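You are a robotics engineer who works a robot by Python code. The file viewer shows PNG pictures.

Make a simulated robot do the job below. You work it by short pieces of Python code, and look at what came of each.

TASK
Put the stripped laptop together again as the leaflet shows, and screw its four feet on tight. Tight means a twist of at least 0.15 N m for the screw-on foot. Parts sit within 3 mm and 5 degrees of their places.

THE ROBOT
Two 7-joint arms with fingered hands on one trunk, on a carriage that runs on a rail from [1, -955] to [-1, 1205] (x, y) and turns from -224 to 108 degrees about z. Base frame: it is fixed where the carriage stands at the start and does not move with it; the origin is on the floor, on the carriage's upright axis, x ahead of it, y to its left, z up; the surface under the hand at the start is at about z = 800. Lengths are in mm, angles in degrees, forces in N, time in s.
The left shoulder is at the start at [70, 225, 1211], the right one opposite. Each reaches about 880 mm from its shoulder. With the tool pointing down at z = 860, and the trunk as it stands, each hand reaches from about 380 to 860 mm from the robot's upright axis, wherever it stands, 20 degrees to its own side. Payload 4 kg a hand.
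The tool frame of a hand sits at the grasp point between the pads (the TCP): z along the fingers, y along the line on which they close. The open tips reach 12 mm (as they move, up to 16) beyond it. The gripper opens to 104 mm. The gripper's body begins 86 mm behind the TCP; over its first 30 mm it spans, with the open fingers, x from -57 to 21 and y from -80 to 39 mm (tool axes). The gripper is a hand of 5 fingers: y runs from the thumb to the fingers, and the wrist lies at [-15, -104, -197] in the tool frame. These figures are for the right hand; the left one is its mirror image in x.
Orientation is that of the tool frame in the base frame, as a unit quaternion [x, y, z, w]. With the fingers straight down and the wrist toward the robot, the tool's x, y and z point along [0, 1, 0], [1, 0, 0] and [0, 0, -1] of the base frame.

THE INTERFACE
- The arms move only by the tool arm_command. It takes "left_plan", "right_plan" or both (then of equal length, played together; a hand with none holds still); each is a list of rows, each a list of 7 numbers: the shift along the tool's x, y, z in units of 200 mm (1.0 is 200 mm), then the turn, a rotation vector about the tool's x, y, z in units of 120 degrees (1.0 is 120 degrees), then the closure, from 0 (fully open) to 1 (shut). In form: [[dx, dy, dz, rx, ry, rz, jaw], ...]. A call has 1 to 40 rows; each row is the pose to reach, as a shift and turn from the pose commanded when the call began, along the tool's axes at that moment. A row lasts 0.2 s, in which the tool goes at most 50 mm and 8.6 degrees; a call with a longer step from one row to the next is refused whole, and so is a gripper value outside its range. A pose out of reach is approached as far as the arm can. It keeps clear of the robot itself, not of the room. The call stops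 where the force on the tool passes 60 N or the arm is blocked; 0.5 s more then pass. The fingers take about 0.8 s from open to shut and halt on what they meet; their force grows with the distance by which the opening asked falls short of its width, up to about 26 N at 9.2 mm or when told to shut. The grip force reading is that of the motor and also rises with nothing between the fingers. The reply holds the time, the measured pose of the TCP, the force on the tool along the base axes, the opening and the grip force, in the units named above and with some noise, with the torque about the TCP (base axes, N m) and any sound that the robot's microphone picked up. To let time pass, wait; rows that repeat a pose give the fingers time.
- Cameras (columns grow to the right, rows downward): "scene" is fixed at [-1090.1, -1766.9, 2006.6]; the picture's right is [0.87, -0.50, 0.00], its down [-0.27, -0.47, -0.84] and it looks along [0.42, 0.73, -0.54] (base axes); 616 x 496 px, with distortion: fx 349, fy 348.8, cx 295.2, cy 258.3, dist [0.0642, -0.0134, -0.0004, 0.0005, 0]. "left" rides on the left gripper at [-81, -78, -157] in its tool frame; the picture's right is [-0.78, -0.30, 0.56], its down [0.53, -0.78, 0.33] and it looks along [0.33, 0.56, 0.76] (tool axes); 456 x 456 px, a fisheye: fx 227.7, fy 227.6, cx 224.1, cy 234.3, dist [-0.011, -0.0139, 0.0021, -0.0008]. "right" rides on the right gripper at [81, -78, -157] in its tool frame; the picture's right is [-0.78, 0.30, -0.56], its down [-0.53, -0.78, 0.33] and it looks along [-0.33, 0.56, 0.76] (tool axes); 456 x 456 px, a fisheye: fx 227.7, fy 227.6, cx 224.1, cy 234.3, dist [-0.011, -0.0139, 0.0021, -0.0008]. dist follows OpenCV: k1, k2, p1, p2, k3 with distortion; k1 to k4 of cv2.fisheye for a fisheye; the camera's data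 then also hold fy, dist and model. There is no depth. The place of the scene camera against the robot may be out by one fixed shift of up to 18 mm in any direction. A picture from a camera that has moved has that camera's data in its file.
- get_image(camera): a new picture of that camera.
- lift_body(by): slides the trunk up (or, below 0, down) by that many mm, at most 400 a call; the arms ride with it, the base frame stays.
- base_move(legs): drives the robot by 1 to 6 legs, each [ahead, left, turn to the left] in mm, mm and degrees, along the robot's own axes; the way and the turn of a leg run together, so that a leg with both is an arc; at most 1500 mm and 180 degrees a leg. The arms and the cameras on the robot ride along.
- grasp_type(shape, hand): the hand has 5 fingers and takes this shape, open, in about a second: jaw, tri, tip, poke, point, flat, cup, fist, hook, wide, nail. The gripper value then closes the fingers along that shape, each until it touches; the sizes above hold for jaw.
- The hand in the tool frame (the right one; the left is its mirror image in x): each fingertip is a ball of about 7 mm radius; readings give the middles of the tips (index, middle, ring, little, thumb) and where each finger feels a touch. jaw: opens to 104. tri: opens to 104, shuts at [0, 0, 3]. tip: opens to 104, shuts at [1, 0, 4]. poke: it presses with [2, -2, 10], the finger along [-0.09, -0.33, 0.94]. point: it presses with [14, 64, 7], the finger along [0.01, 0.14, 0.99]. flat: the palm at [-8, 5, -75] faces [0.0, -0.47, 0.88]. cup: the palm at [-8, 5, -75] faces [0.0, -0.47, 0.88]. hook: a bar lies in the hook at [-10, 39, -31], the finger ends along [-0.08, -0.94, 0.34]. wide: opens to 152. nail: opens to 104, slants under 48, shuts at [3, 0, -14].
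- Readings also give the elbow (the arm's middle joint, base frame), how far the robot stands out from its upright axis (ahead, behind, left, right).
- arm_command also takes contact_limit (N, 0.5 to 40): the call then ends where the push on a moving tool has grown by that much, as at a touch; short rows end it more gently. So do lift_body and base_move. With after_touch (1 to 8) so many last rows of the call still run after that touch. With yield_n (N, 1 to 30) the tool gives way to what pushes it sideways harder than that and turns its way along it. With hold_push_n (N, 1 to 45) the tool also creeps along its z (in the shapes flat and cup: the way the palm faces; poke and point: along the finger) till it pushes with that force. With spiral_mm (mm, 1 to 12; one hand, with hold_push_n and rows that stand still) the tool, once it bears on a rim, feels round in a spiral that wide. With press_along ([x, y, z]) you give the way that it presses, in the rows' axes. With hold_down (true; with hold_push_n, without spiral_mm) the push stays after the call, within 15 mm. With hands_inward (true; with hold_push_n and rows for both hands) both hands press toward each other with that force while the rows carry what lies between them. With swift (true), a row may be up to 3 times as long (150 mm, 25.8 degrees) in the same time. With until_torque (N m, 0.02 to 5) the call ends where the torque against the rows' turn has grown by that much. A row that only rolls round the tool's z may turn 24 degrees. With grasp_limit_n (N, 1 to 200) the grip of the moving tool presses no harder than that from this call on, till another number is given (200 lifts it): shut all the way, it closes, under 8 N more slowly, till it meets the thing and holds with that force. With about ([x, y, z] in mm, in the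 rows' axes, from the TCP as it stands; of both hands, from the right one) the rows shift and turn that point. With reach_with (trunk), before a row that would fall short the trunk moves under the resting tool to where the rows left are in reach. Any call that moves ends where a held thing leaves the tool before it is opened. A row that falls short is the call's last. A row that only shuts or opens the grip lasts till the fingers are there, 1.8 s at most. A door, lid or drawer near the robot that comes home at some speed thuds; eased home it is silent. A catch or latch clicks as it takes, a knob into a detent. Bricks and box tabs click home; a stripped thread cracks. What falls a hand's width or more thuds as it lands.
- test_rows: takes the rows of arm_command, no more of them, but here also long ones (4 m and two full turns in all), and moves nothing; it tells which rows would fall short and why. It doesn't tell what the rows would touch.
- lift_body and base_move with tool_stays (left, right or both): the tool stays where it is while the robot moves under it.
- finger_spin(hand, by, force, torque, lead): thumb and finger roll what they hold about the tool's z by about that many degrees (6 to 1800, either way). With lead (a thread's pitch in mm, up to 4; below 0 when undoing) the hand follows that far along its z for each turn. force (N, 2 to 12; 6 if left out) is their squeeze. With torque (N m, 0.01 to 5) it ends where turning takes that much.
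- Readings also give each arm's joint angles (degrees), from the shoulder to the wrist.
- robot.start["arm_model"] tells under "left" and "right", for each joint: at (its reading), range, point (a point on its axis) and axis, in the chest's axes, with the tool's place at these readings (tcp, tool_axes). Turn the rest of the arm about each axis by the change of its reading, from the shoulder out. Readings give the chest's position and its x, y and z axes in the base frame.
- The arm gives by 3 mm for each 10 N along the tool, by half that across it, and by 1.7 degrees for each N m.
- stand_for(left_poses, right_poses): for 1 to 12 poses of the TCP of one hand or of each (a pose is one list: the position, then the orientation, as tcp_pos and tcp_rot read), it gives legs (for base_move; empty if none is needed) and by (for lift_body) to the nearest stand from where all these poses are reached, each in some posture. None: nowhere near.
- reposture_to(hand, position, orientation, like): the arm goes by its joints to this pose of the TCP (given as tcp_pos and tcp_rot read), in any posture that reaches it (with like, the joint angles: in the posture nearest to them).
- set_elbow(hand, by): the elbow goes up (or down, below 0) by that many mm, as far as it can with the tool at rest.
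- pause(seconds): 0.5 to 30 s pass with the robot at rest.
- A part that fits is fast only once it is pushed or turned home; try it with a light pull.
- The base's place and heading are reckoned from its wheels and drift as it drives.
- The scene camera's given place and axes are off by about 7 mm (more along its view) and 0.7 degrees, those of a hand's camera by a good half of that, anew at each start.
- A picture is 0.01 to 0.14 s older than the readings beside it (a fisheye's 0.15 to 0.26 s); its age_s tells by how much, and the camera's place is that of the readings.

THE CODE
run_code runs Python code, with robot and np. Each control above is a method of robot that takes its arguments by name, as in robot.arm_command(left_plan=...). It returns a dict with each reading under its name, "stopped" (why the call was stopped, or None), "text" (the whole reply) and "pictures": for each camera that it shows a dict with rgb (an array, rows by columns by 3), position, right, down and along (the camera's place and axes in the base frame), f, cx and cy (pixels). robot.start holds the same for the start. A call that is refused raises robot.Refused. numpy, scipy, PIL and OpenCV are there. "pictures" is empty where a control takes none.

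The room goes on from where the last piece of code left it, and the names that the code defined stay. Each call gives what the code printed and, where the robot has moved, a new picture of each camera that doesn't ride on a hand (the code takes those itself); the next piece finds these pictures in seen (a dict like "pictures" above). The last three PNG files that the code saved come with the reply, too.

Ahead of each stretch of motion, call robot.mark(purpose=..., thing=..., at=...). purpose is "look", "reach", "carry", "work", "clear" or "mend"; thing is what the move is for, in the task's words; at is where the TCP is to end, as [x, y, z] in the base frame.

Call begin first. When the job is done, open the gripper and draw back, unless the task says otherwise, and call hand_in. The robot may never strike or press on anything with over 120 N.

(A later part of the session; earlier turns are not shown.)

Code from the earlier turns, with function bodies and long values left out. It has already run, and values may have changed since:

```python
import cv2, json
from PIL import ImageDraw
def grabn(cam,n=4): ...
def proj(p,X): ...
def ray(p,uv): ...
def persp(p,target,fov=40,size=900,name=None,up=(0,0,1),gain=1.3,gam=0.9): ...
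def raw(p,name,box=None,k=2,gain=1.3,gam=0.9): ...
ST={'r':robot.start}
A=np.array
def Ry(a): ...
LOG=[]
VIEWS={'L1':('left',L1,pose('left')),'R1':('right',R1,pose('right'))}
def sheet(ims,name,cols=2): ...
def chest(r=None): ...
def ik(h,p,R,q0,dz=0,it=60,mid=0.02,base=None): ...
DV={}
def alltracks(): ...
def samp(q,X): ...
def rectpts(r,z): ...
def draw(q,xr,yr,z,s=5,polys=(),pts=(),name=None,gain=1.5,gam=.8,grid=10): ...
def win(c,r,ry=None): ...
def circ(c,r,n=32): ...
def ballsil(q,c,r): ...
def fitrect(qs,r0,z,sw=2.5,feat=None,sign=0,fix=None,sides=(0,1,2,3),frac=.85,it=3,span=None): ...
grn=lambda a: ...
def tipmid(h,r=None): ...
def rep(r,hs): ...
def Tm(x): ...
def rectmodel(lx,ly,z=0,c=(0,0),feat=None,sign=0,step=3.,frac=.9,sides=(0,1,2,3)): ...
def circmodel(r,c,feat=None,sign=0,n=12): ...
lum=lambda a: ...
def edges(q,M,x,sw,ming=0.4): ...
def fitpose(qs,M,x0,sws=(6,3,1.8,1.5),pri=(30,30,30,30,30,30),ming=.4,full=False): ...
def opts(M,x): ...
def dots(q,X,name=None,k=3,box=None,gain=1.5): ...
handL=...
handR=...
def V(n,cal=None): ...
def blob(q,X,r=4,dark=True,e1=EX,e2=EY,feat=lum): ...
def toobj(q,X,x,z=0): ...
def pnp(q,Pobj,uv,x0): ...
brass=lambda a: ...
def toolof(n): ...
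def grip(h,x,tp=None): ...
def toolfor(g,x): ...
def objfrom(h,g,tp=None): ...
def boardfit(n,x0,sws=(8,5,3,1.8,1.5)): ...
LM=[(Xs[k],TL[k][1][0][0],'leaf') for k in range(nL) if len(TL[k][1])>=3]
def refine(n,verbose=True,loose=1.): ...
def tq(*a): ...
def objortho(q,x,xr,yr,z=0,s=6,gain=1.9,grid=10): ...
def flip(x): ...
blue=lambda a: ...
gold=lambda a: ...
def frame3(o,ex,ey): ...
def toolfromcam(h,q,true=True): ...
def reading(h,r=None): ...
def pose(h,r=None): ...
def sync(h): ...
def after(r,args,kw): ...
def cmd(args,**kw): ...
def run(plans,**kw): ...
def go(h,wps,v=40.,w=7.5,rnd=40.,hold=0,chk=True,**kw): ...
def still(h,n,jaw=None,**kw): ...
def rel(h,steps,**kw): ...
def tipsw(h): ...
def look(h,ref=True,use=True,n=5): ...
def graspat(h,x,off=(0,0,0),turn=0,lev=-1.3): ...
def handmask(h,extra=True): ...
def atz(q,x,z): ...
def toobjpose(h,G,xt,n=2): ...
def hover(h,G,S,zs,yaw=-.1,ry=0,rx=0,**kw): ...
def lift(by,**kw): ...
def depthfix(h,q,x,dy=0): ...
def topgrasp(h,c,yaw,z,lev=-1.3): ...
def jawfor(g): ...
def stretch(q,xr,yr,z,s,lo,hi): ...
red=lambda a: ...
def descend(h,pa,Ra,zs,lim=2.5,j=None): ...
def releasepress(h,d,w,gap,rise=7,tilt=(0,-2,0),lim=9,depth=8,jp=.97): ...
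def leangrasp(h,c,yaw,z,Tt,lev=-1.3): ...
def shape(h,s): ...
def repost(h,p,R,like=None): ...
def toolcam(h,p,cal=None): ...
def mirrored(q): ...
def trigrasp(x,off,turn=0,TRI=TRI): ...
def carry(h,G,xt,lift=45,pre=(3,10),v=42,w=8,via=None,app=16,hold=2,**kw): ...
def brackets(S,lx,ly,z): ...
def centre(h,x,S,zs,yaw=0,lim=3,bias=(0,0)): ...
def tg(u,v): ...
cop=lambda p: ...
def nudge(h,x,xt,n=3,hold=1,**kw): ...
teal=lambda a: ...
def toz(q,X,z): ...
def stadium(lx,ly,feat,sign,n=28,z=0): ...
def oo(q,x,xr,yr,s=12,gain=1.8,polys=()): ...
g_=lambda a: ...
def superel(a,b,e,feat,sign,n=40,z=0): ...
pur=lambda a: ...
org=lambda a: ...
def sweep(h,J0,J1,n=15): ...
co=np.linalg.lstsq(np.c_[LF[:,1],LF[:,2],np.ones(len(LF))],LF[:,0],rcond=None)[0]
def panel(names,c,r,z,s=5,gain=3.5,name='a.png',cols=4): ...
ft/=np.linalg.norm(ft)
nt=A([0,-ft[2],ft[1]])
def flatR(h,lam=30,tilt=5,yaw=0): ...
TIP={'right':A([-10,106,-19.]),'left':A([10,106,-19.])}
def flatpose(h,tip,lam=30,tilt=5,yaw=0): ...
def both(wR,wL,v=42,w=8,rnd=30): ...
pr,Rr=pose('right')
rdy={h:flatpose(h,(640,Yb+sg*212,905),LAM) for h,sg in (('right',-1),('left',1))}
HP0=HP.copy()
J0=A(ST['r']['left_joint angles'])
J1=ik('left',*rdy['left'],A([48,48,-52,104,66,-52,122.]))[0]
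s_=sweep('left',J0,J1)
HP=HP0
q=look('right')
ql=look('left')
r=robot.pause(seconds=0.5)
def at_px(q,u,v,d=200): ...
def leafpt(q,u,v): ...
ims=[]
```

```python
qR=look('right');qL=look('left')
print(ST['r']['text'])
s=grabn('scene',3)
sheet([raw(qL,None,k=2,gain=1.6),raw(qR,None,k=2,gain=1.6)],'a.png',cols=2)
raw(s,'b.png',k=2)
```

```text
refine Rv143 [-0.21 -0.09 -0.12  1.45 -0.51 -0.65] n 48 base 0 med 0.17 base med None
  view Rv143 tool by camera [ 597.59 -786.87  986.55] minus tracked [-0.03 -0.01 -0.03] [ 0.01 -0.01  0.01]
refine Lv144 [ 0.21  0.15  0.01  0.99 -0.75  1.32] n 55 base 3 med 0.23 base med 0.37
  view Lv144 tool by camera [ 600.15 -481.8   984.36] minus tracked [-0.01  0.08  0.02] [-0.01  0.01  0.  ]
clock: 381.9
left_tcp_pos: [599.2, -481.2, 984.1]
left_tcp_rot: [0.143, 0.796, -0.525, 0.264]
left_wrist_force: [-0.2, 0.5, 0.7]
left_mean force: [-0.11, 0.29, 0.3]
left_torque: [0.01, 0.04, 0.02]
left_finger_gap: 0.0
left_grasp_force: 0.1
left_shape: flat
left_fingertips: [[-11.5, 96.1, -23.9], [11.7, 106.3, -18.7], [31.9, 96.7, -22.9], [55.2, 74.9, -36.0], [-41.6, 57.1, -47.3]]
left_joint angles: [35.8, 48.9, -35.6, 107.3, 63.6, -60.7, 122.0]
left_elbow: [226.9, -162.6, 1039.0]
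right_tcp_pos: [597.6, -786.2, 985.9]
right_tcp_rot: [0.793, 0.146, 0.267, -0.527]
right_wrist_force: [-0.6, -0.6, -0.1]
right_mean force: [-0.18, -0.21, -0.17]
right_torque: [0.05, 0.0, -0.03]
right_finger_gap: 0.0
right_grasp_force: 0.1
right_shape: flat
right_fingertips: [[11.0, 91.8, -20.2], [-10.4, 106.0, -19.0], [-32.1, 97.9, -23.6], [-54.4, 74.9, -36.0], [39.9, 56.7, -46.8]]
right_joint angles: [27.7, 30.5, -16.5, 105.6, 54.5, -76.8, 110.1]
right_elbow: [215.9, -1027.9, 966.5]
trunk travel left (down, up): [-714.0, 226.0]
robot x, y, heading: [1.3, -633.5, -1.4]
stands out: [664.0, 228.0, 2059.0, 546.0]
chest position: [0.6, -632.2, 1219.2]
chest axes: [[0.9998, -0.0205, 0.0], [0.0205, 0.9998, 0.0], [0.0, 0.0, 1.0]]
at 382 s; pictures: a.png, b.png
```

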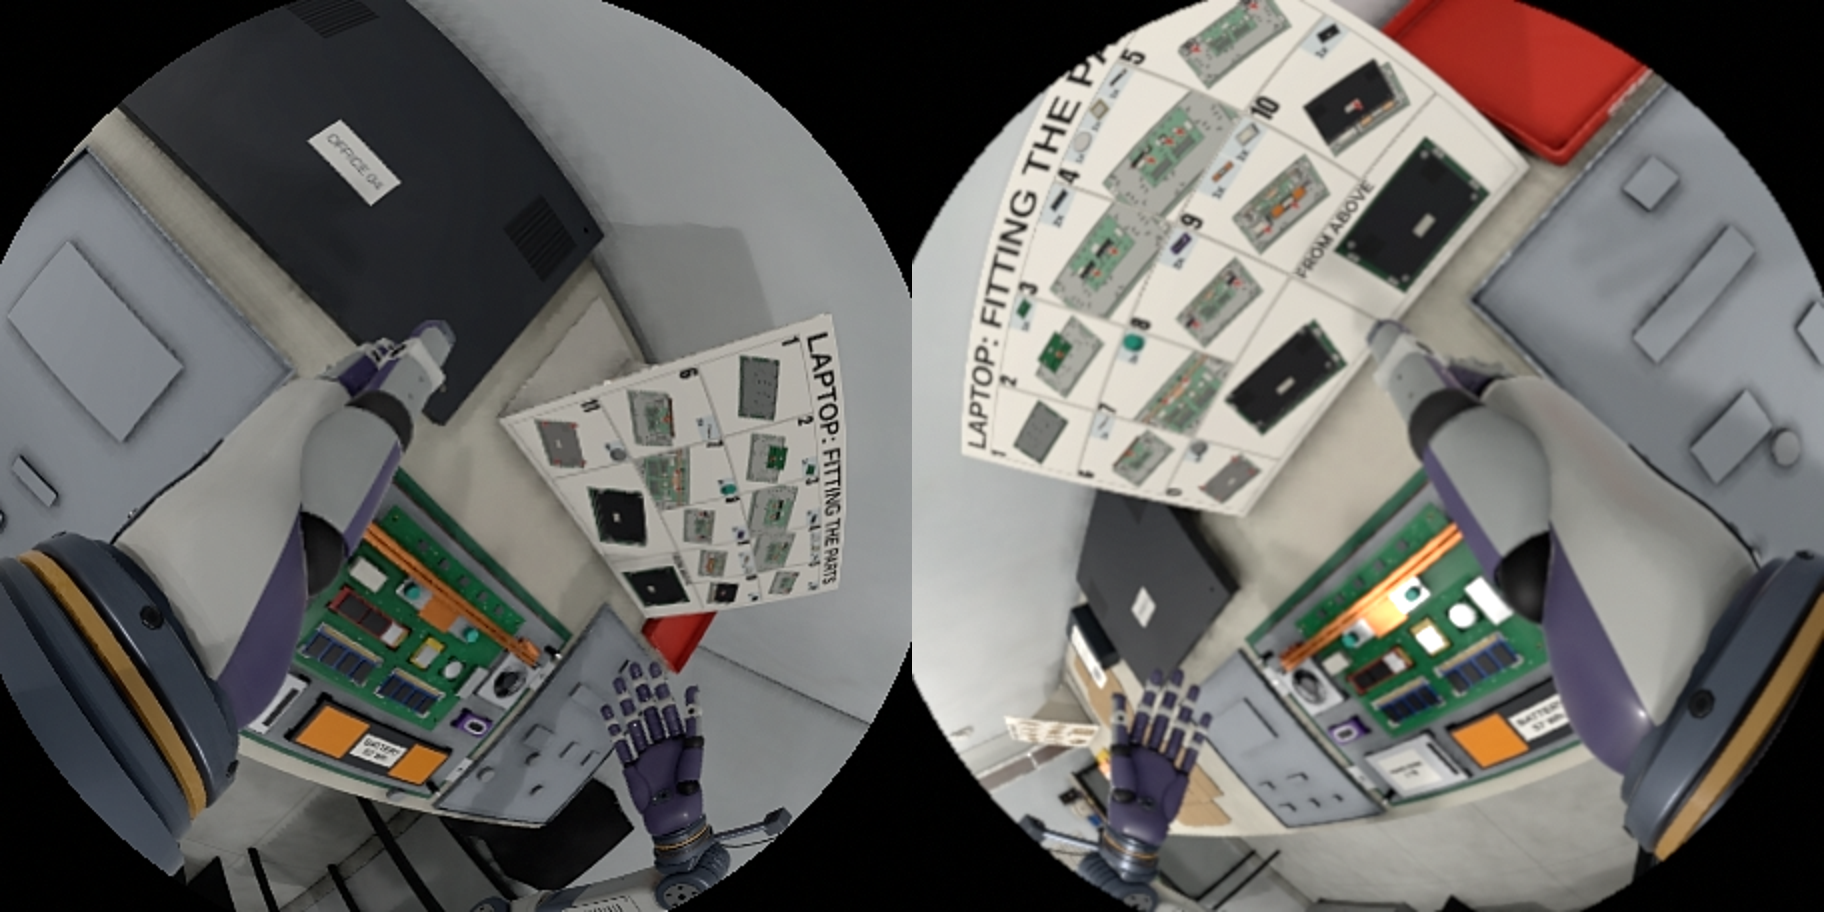

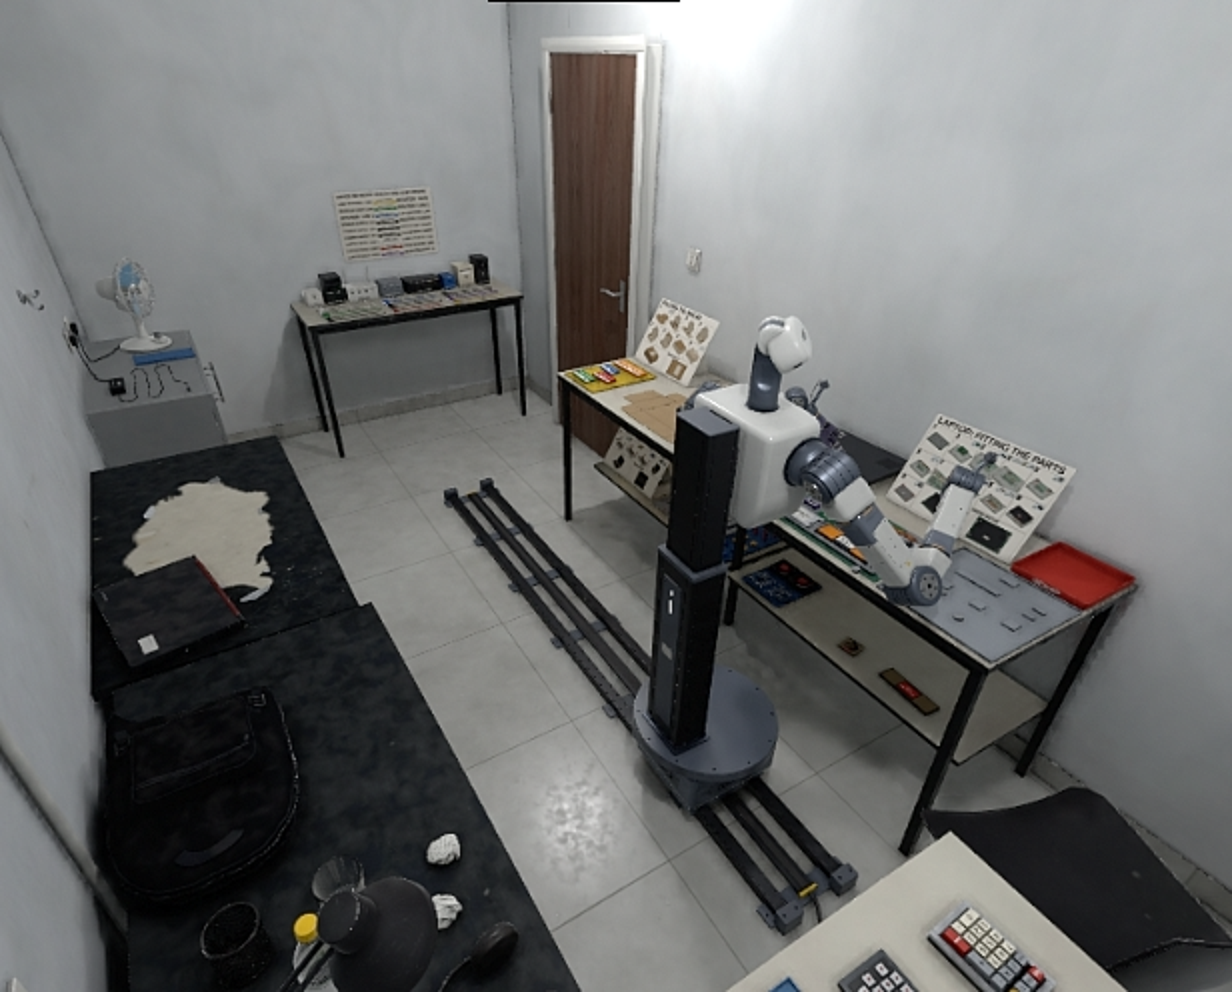

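```python
posts0=[(377,-464),(601,-463),(378,-810),(601,-810)]
def goodviews(X,nmax=8,dmax=330):
    out=[]
    for n in VIEWS:
        try: q=V(n)
        except Exception: continue
        if n not in DV: continue
        X=A(X,float);d=np.linalg.norm(X-q['position'])
        if (X-q['position'])@q['along']<0.2*d: continue
        u=proj(q,X)
        if not(5<u[0]<450 and 5<u[1]<450) or np.hypot(u[0]-q['cx'],u[1]-q['cy'])>228: continue
        if cv2.pointPolygonTest(q['mask'],(float(u[0]),float(u[1])),True)>-4: continue
        if d<dmax: out.append((d,n))
    out.sort();return [n for d,n in out[:nmax]],[int(d) for d,n in out[:nmax]]
for c in posts0:
    print(c,goodviews((*c,835),16,400))
```

```text
(377, -464) (['Rv99', 'Rv103', 'Rv91', 'Rv105', 'Rv93', 'Rv89', 'Rv95', 'Rv97', 'Rv101', 'Rv87', 'Lv11', 'Rv56', 'Rv52', 'Rv50', 'Rv48', 'Rv54'], [133, 139, 139, 139, 139, 140, 140, 141, 145, 148, 158, 196, 197, 198, 199, 205])
(601, -463) (['Rv67', 'Rv65', 'Rv70', 'Rv63', 'Lv19', 'Rv97', 'Rv93', 'Rv91', 'Rv95', 'Rv89', 'Rv87', 'Rv99', 'Rv103', 'Rv105', 'Rv101', 'Rv83'], [196, 202, 206, 212, 212, 231, 231, 231, 231, 233, 234, 235, 236, 236, 242, 261])
(378, -810) (['Rv72', 'Rv73', 'Rv71', 'Rv74', 'Lv6', 'Rv86', 'Lv3', 'Rv85', 'Rv111', 'Rv113', 'Rv115', 'Rv109', 'Rv34', 'LI', 'Rv32', 'Rv133'], [115, 115, 135, 146, 148, 152, 155, 164, 166, 166, 168, 169, 181, 193, 206, 236])
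(601, -810) (['Rv79', 'Rv130', 'Rv78', 'Rv77', 'Rv75', 'Rv129', 'Rv128', 'Lv23', 'Rv37', 'Rv38', 'Rv36', 'Lv24', 'Rv40', 'Rv39', 'LH', 'Lv22'], [188, 190, 190, 193, 196, 206, 206, 209, 211, 211, 212, 212, 212, 213, 213, 214])
at 382 s; pictures: none, as the robot has not moved
```

```python
panel(['Rv99','Rv103','Rv91','Rv87','Lv11','Rv56','Rv46','Rv106'],posts0[0],22,838,s=10,gain=2.2,name='a.png')
panel(['Rv72','Rv71','Rv74','Lv6','Rv86','Lv3','Rv85','Rv111'],posts0[2],22,838,s=10,gain=2.2,name='b.png')
panel(['Rv67','Rv65','Rv70','Lv19','Rv97','Rv83','Rv46','Rv143'],posts0[1],22,838,s=10,gain=2.2,name='c.png')
```

```text
at 382 s; pictures: a.png, b.png, c.png
```

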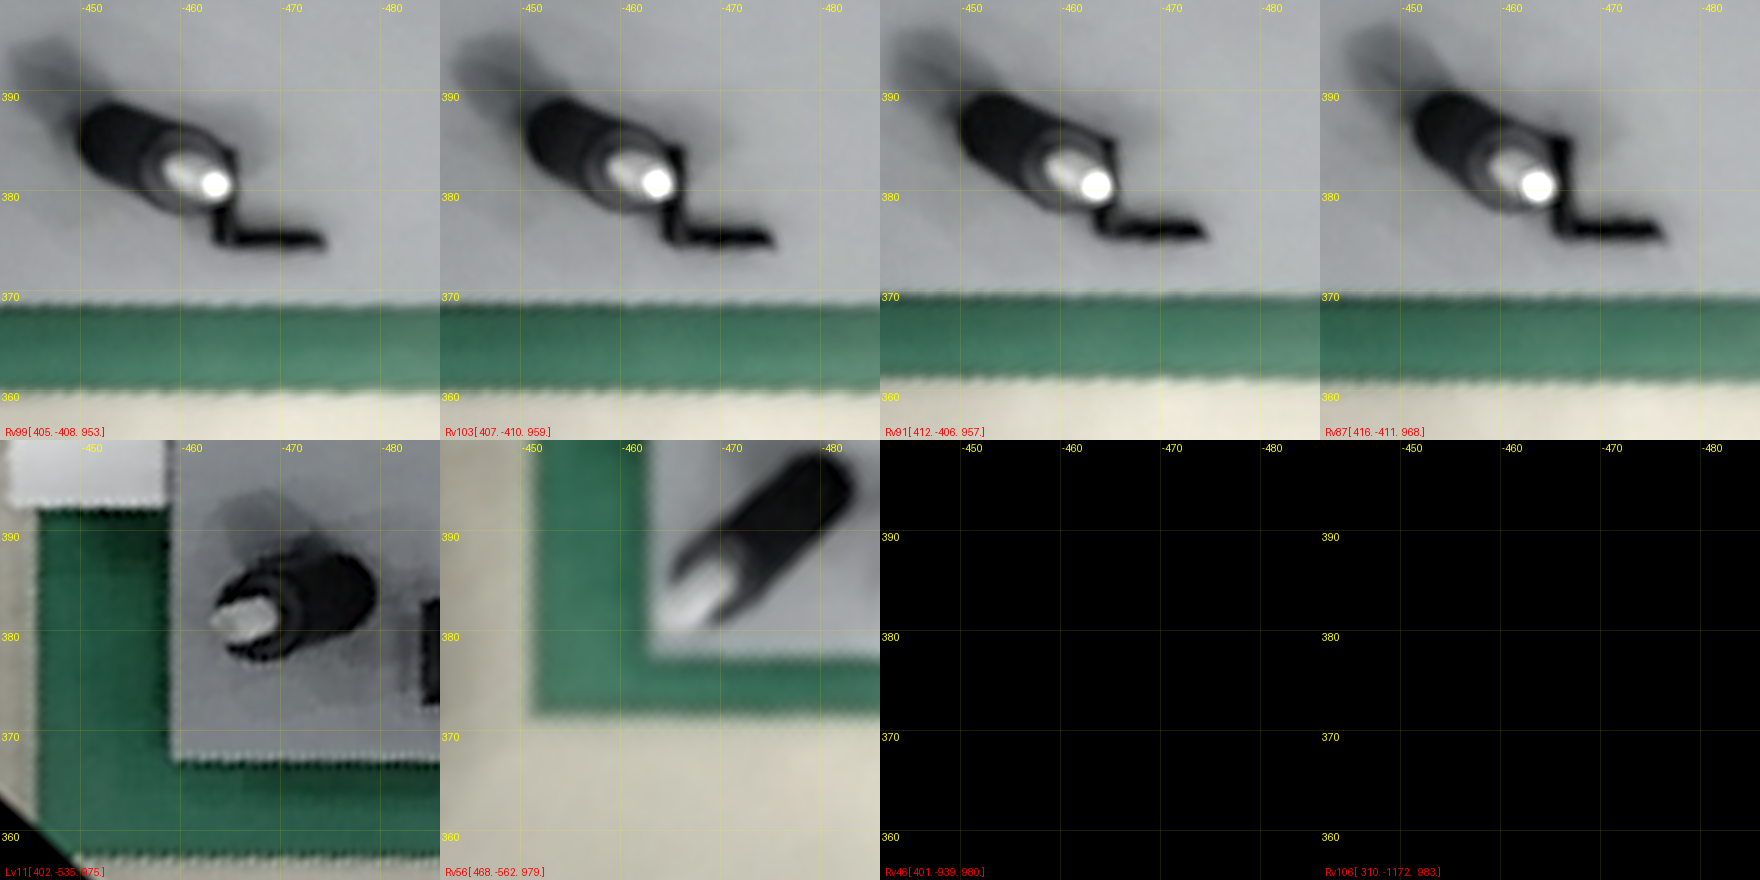

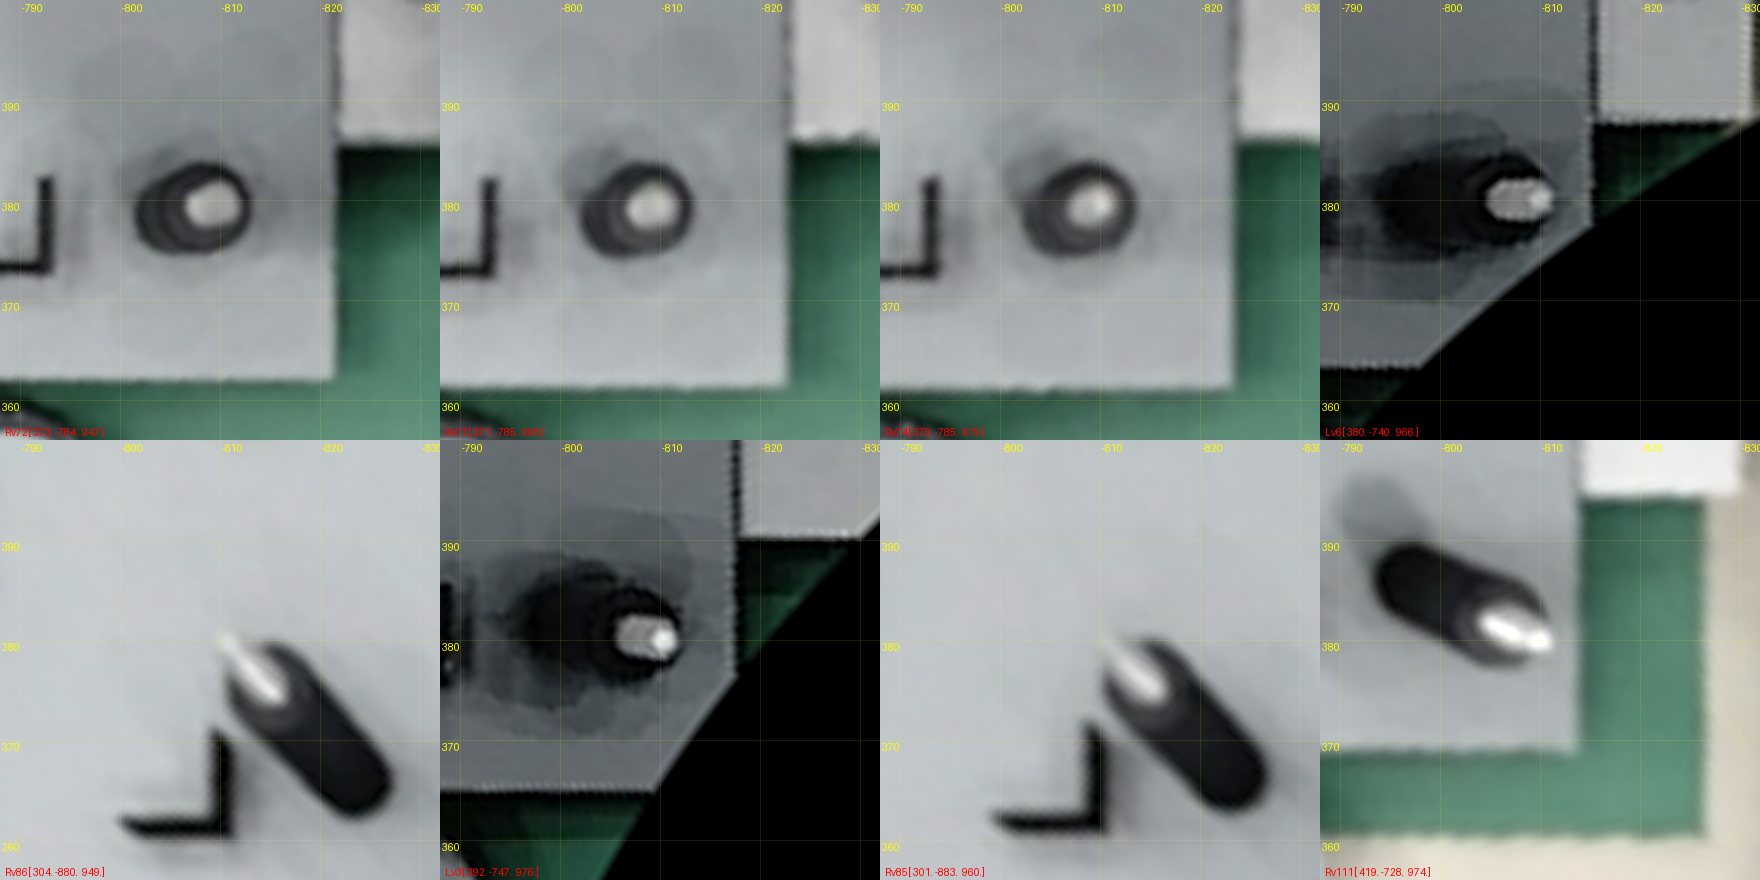

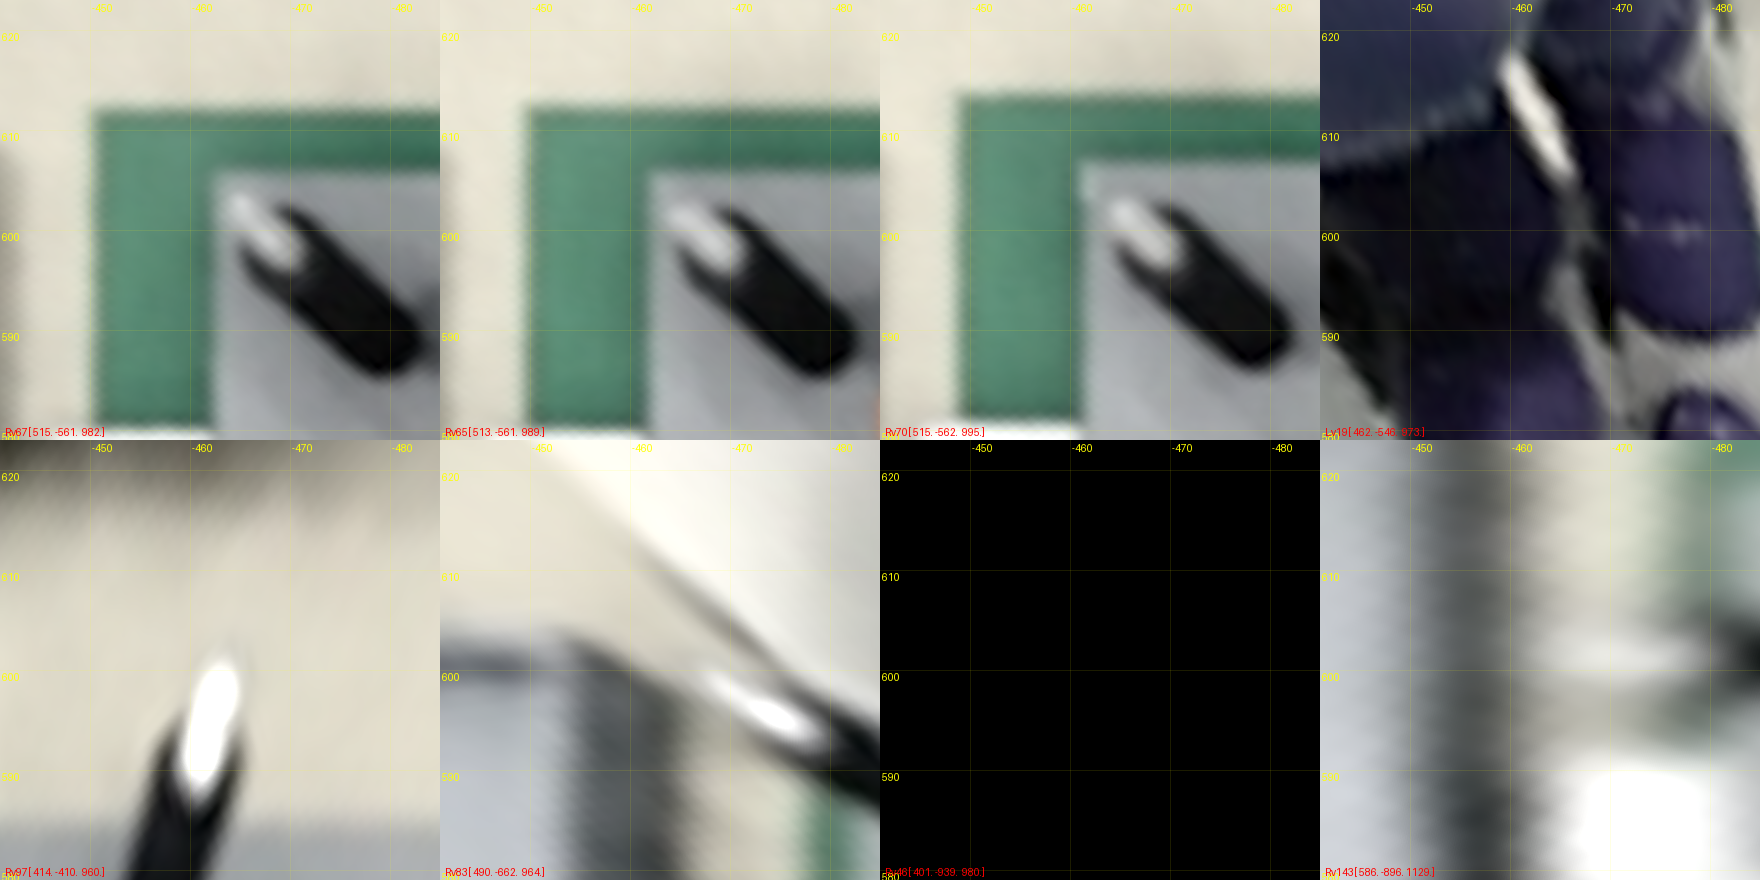

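```python
STUD=A([(380.5,-463.8,838),(601,-464.4,838),(380.2,-810,838),(600.6,-810,838)])
pr,_=flatpose('right',(827,-510,831),38)
robot.mark(purpose='reach',thing='cover',at=[float(v) for v in pr])
def drive(legs,**kw):
    r=robot.base_move(legs=legs,**kw);ST['r']=r;LOG.append(r['text']);rep(r,['left','right']);sync('left');sync('right')
    print([l for l in r['text'].split('\n') if l.startswith(('robot x','chest'))]);return r
r=drive([[-6.6,322,0]])
qR=look('right',ref=False,use=False);qL=look('left',ref=False,use=False)
sheet([raw(qL,None,k=2,gain=1.8),raw(qR,None,k=2,gain=1.8)],'a.png',cols=2)
```

```text
t 384.4 stopped: None 
  left [ 599.1 -154.6  984.8] yaw/ry/rx [ 58.3 -15.5 -71.5] F [-1.0, -0.7, -0.5] T [0.01, 0.04, 0.01] gap 0.0 gf 0.1 J [36, 49, -36, 107, 64, -60, 122]
  right [ 598.8 -459.7  985.8] yaw/ry/rx [-58.  -15.6  71.7] F [0.1, 0.3, 0.5] T [0.04, 0.03, 0.0] gap 0.0 gf 0.1 J [28, 30, -16, 106, 54, -77, 110]
['robot x, y, heading: [-3.5, -307.1, -1.3]', 'chest position: [0.7, -304.0, 1218.5]', 'chest axes: [[0.9998, -0.0221, -0.0001], [0.0221, 0.9998, -0.0008], [0.0001, 0.0008, 1.0]]']
  view Rv145 tool by camera [ 599.91 -459.69  986.97] minus tracked [0.55 0.   0.58] [ 0.06 -0.03 -0.01]
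  view Lv146 tool by camera [ 599.53 -154.33  986.05] minus tracked [0.21 0.13 0.63] [-0.03  0.01  0.03]
at 384 s; pictures: scene, a.png
```

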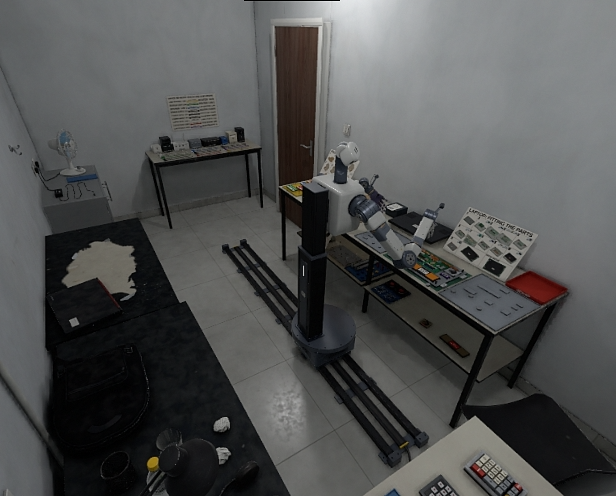

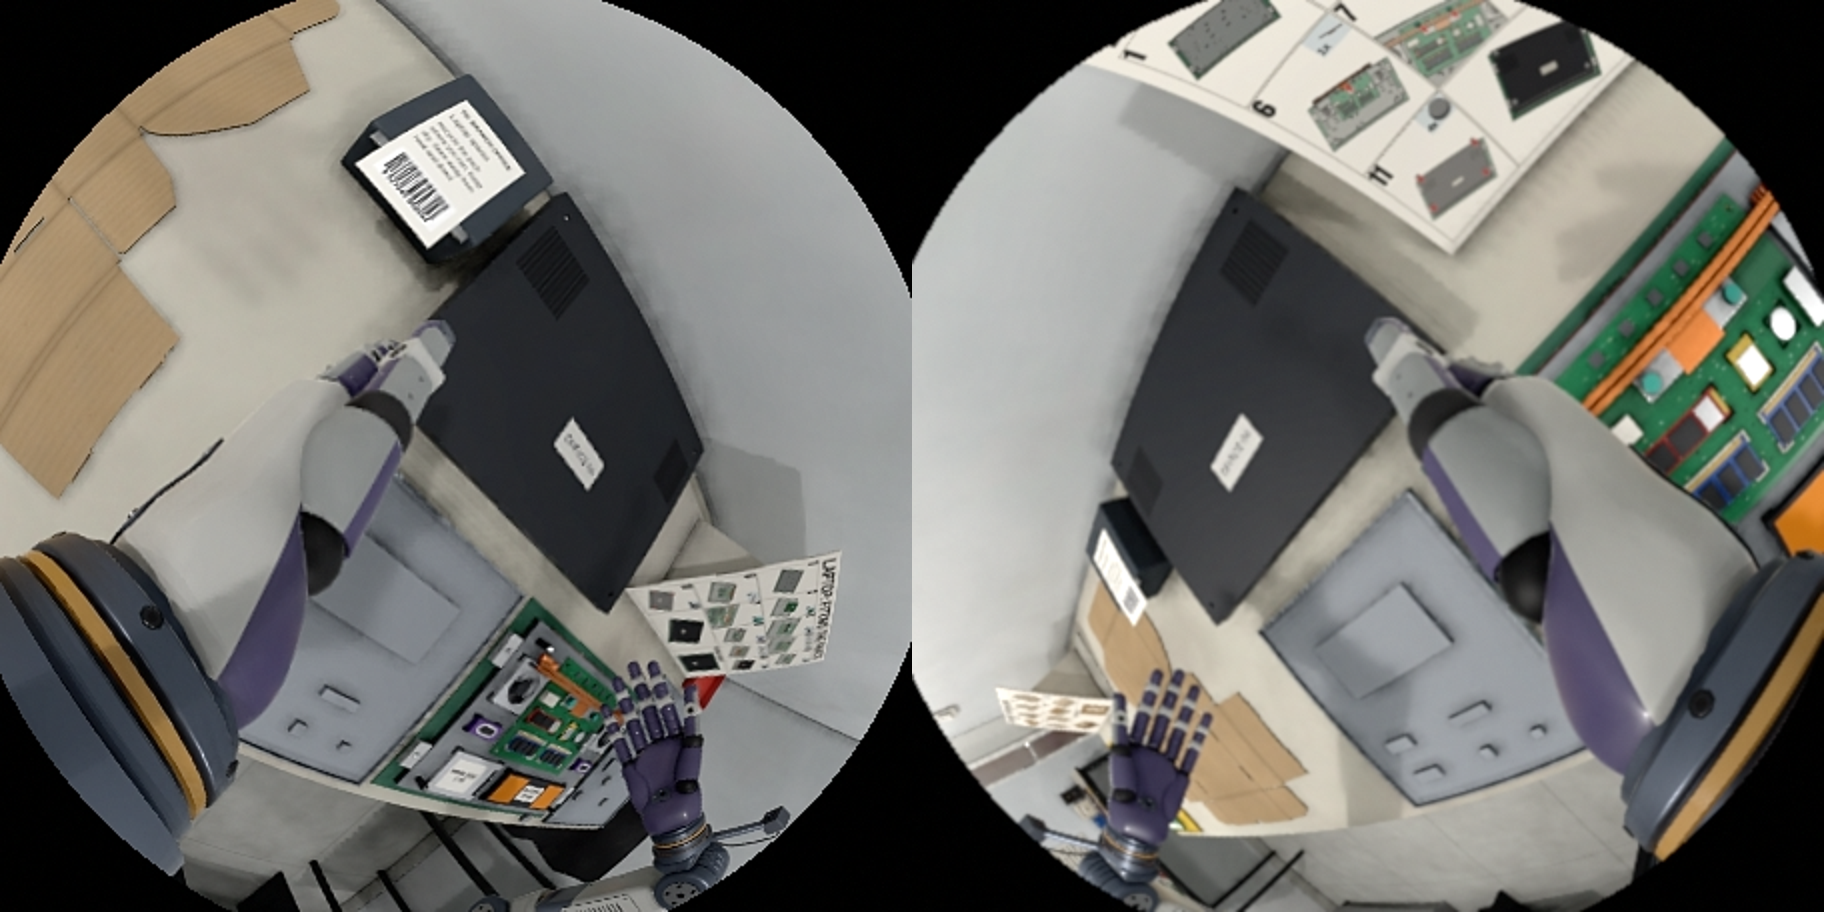

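```python
print(len(LM),[ (k,sum(1 for l in LM if l[2]==k)) for k in set(l[2] for l in LM)])
for n in ('Rv145','Lv146'):
    refine(n,loose=5)
qR=V('Rv145');qL=V('Lv146')
a=draw(qL,(640,960),(-560,40),839.5,s=2.5,gain=3.,grid=50);b=draw(qR,(640,960),(-560,40),839.5,s=2.5,gain=3.,grid=50)
a.save('a.png');b.save('b.png')
persp(qL,(830,-60,860),fov=45,size=900,name='c.png',gain=2.)
```

```text
82 [('base', 25), ('leaf', 57)]
refine Rv145 [-0.44 -0.16 -0.24  0.02  3.37 -1.52] n 11 base 0 med 0.46 base med None
refine Lv146 [ 0.27  0.24 -0.29  4.92 -2.39  4.8 ] n 44 base 0 med 0.19 base med None
at 384 s; pictures: a.png, b.png, c.png
```

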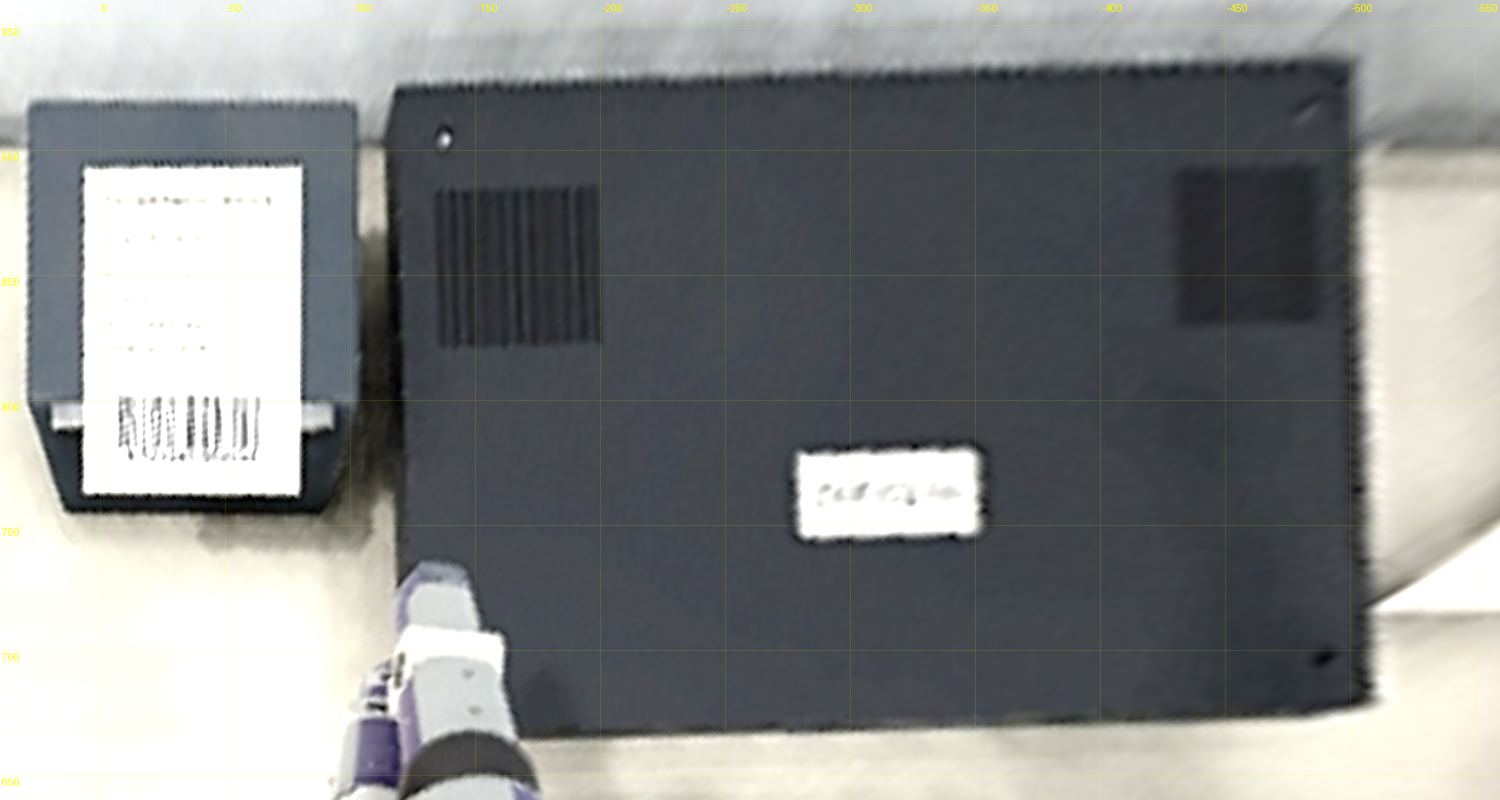

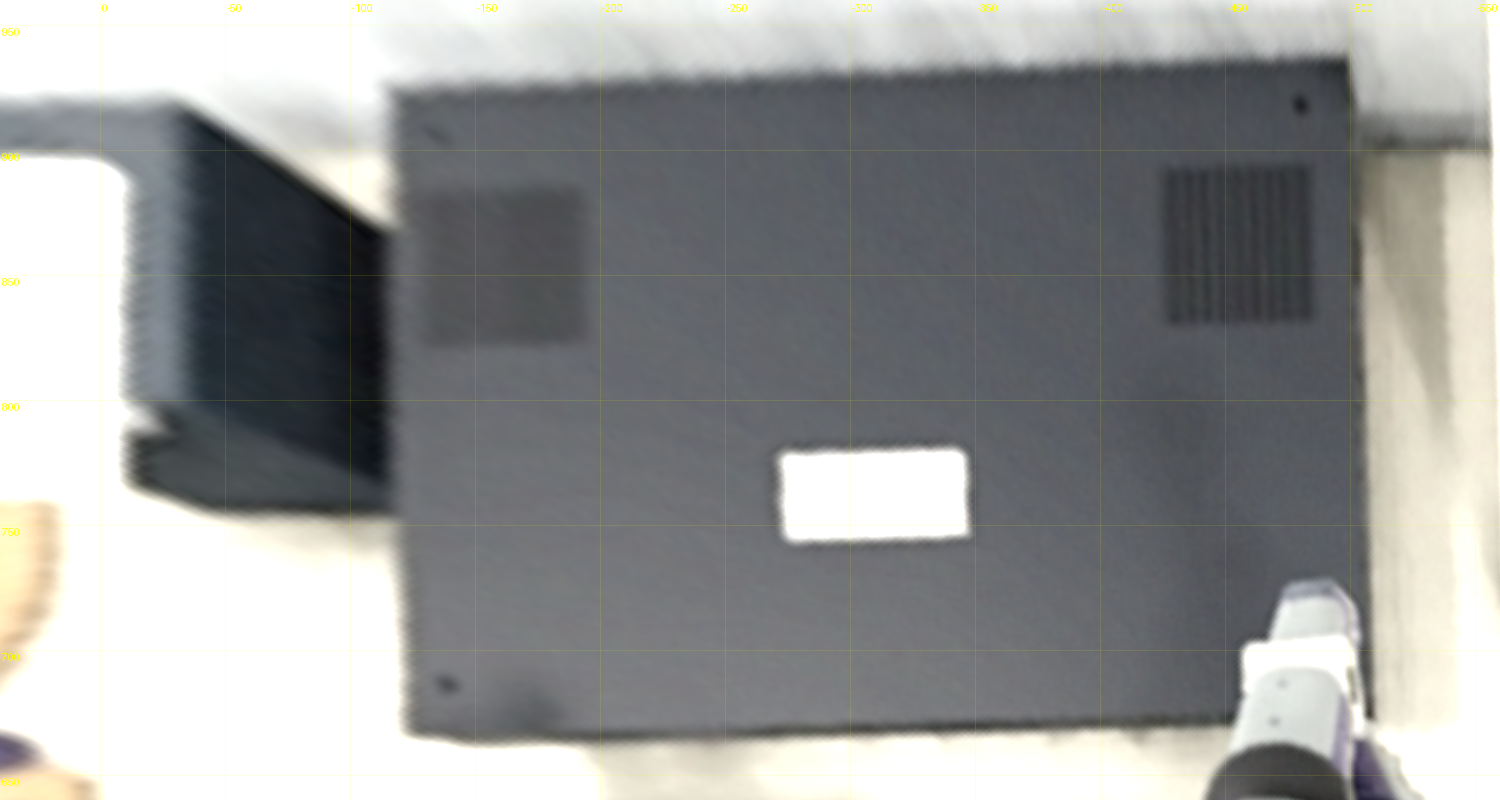

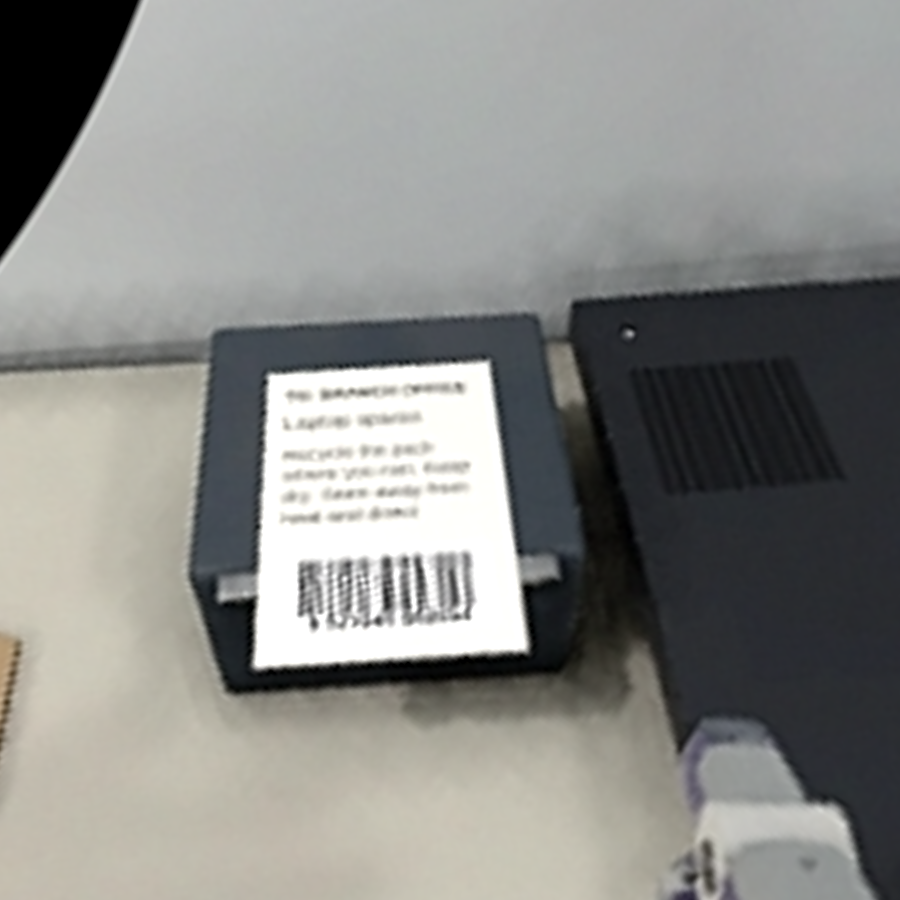

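```python
print(A([l[0] for l in LM if l[2]=='base']).round(1).tolist())
print(TIP,ft,nt)
```

```text
[[469.3, -817.3, 813.2], [435.7, -834.3, 810.9], [382.3, -796.1, 813.8], [523.4, -819.4, 813.2], [435.8, -794.6, 813.8], [546.3, -835.8, 810.5], [469.2, -761.4, 813.3], [488.4, -817.5, 813.3], [488.7, -761.5, 813.4], [363.0, -447.7, 812.2], [513.5, -752.2, 813.6], [425.5, -847.4, 810.9], [578.2, -756.4, 813.6], [430.7, -580.6, 813.1], [489.5, -461.3, 813.2], [440.7, -478.6, 813.2], [468.8, -461.4, 813.2], [435.6, -602.6, 813.2], [514.9, -458.6, 812.7], [370.5, -478.9, 812.7], [530.2, -444.6, 812.0], [570.4, -841.0, 810.8], [393.4, -845.3, 810.9], [373.8, -783.3, 813.1], [410.2, -841.1, 810.4]]
{'right': array([-10., 106., -19.]), 'left': array([ 10., 106., -19.])} [0.   0.88 0.47] [ 0.   -0.47  0.88]
at 384 s; pictures: none, as the robot has not moved
```

```python
for n in ('Rv145','Lv146'): DV[n]=np.zeros(6)
ims=[]
for n in ('Lv144','Rv143','Rv145','Lv146'):
    im=draw(V(n),(320,720),(-1150,-100),806,s=1.3,gain=1.8,grid=50);ImageDraw.Draw(im).text((40,20),n,fill=(255,0,0));ims.append(im)
sheet(ims[:2],'a.png',cols=1);sheet(ims[2:],'b.png',cols=1)
print([ (n,np.round(V(n)['position']).astype(int).tolist()) for n in VIEWS if n[1]=='v' and int(n[2:])>=104])
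```

```text
[('Lv104', [407, -261, 1059]), ('Rv105', [407, -409, 960]), ('Rv106', [310, -1172, 983]), ('Lv107', [407, -261, 1059]), ('Rv108', [308, -1181, 959]), ('Rv109', [410, -713, 970]), ('Lv110', [406, -262, 1060]), ('Rv111', [419, -728, 974]), ('Lv112', [407, -261, 1059]), ('Rv113', [418, -720, 969]), ('Lv114', [407, -261, 1059]), ('Rv115', [408, -711, 969]), ('Lv116', [407, -261, 1059]), ('Rv117', [338, -611, 980]), ('Rv118', [339, -613, 966]), ('Rv119', [339, -613, 982]), ('Rv120', [491, -591, 984]), ('Lv121', [407, -262, 1059]), ('Rv122', [494, -588, 979]), ('Lv123', [407, -261, 1059]), ('Rv124', [482, -596, 991]), ('Lv125', [407, -262, 1060]), ('Rv126', [476, -607, 979]), ('Lv127', [406, -262, 1059]), ('Rv128', [510, -917, 987]), ('Rv129', [508, -917, 985]), ('Rv130', [513, -917, 966]), ('Rv131', [335, -618, 982]), ('Lv132', [407, -262, 1059]), ('Rv133', [337, -623, 975]), ('Lv134', [407, -261, 1059]), ('Rv135', [339, -621, 973]), ('Lv136', [407, -261, 1059]), ('Rv137', [338, -620, 972]), ('Lv138', [407, -261, 1059]), ('Rv139', [338, -620, 984]), ('Lv140', [407, -262, 1059]), ('Rv141', [586, -896, 1129]), ('Lv142', [583, -366, 1139]), ('Rv143', [586, -896, 1129]), ('Lv144', [583, -365, 1139]), ('Rv145', [589, -570, 1129]), ('Lv146', [582, -37, 1140])]
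at 384 s; pictures: a.png, b.png
```

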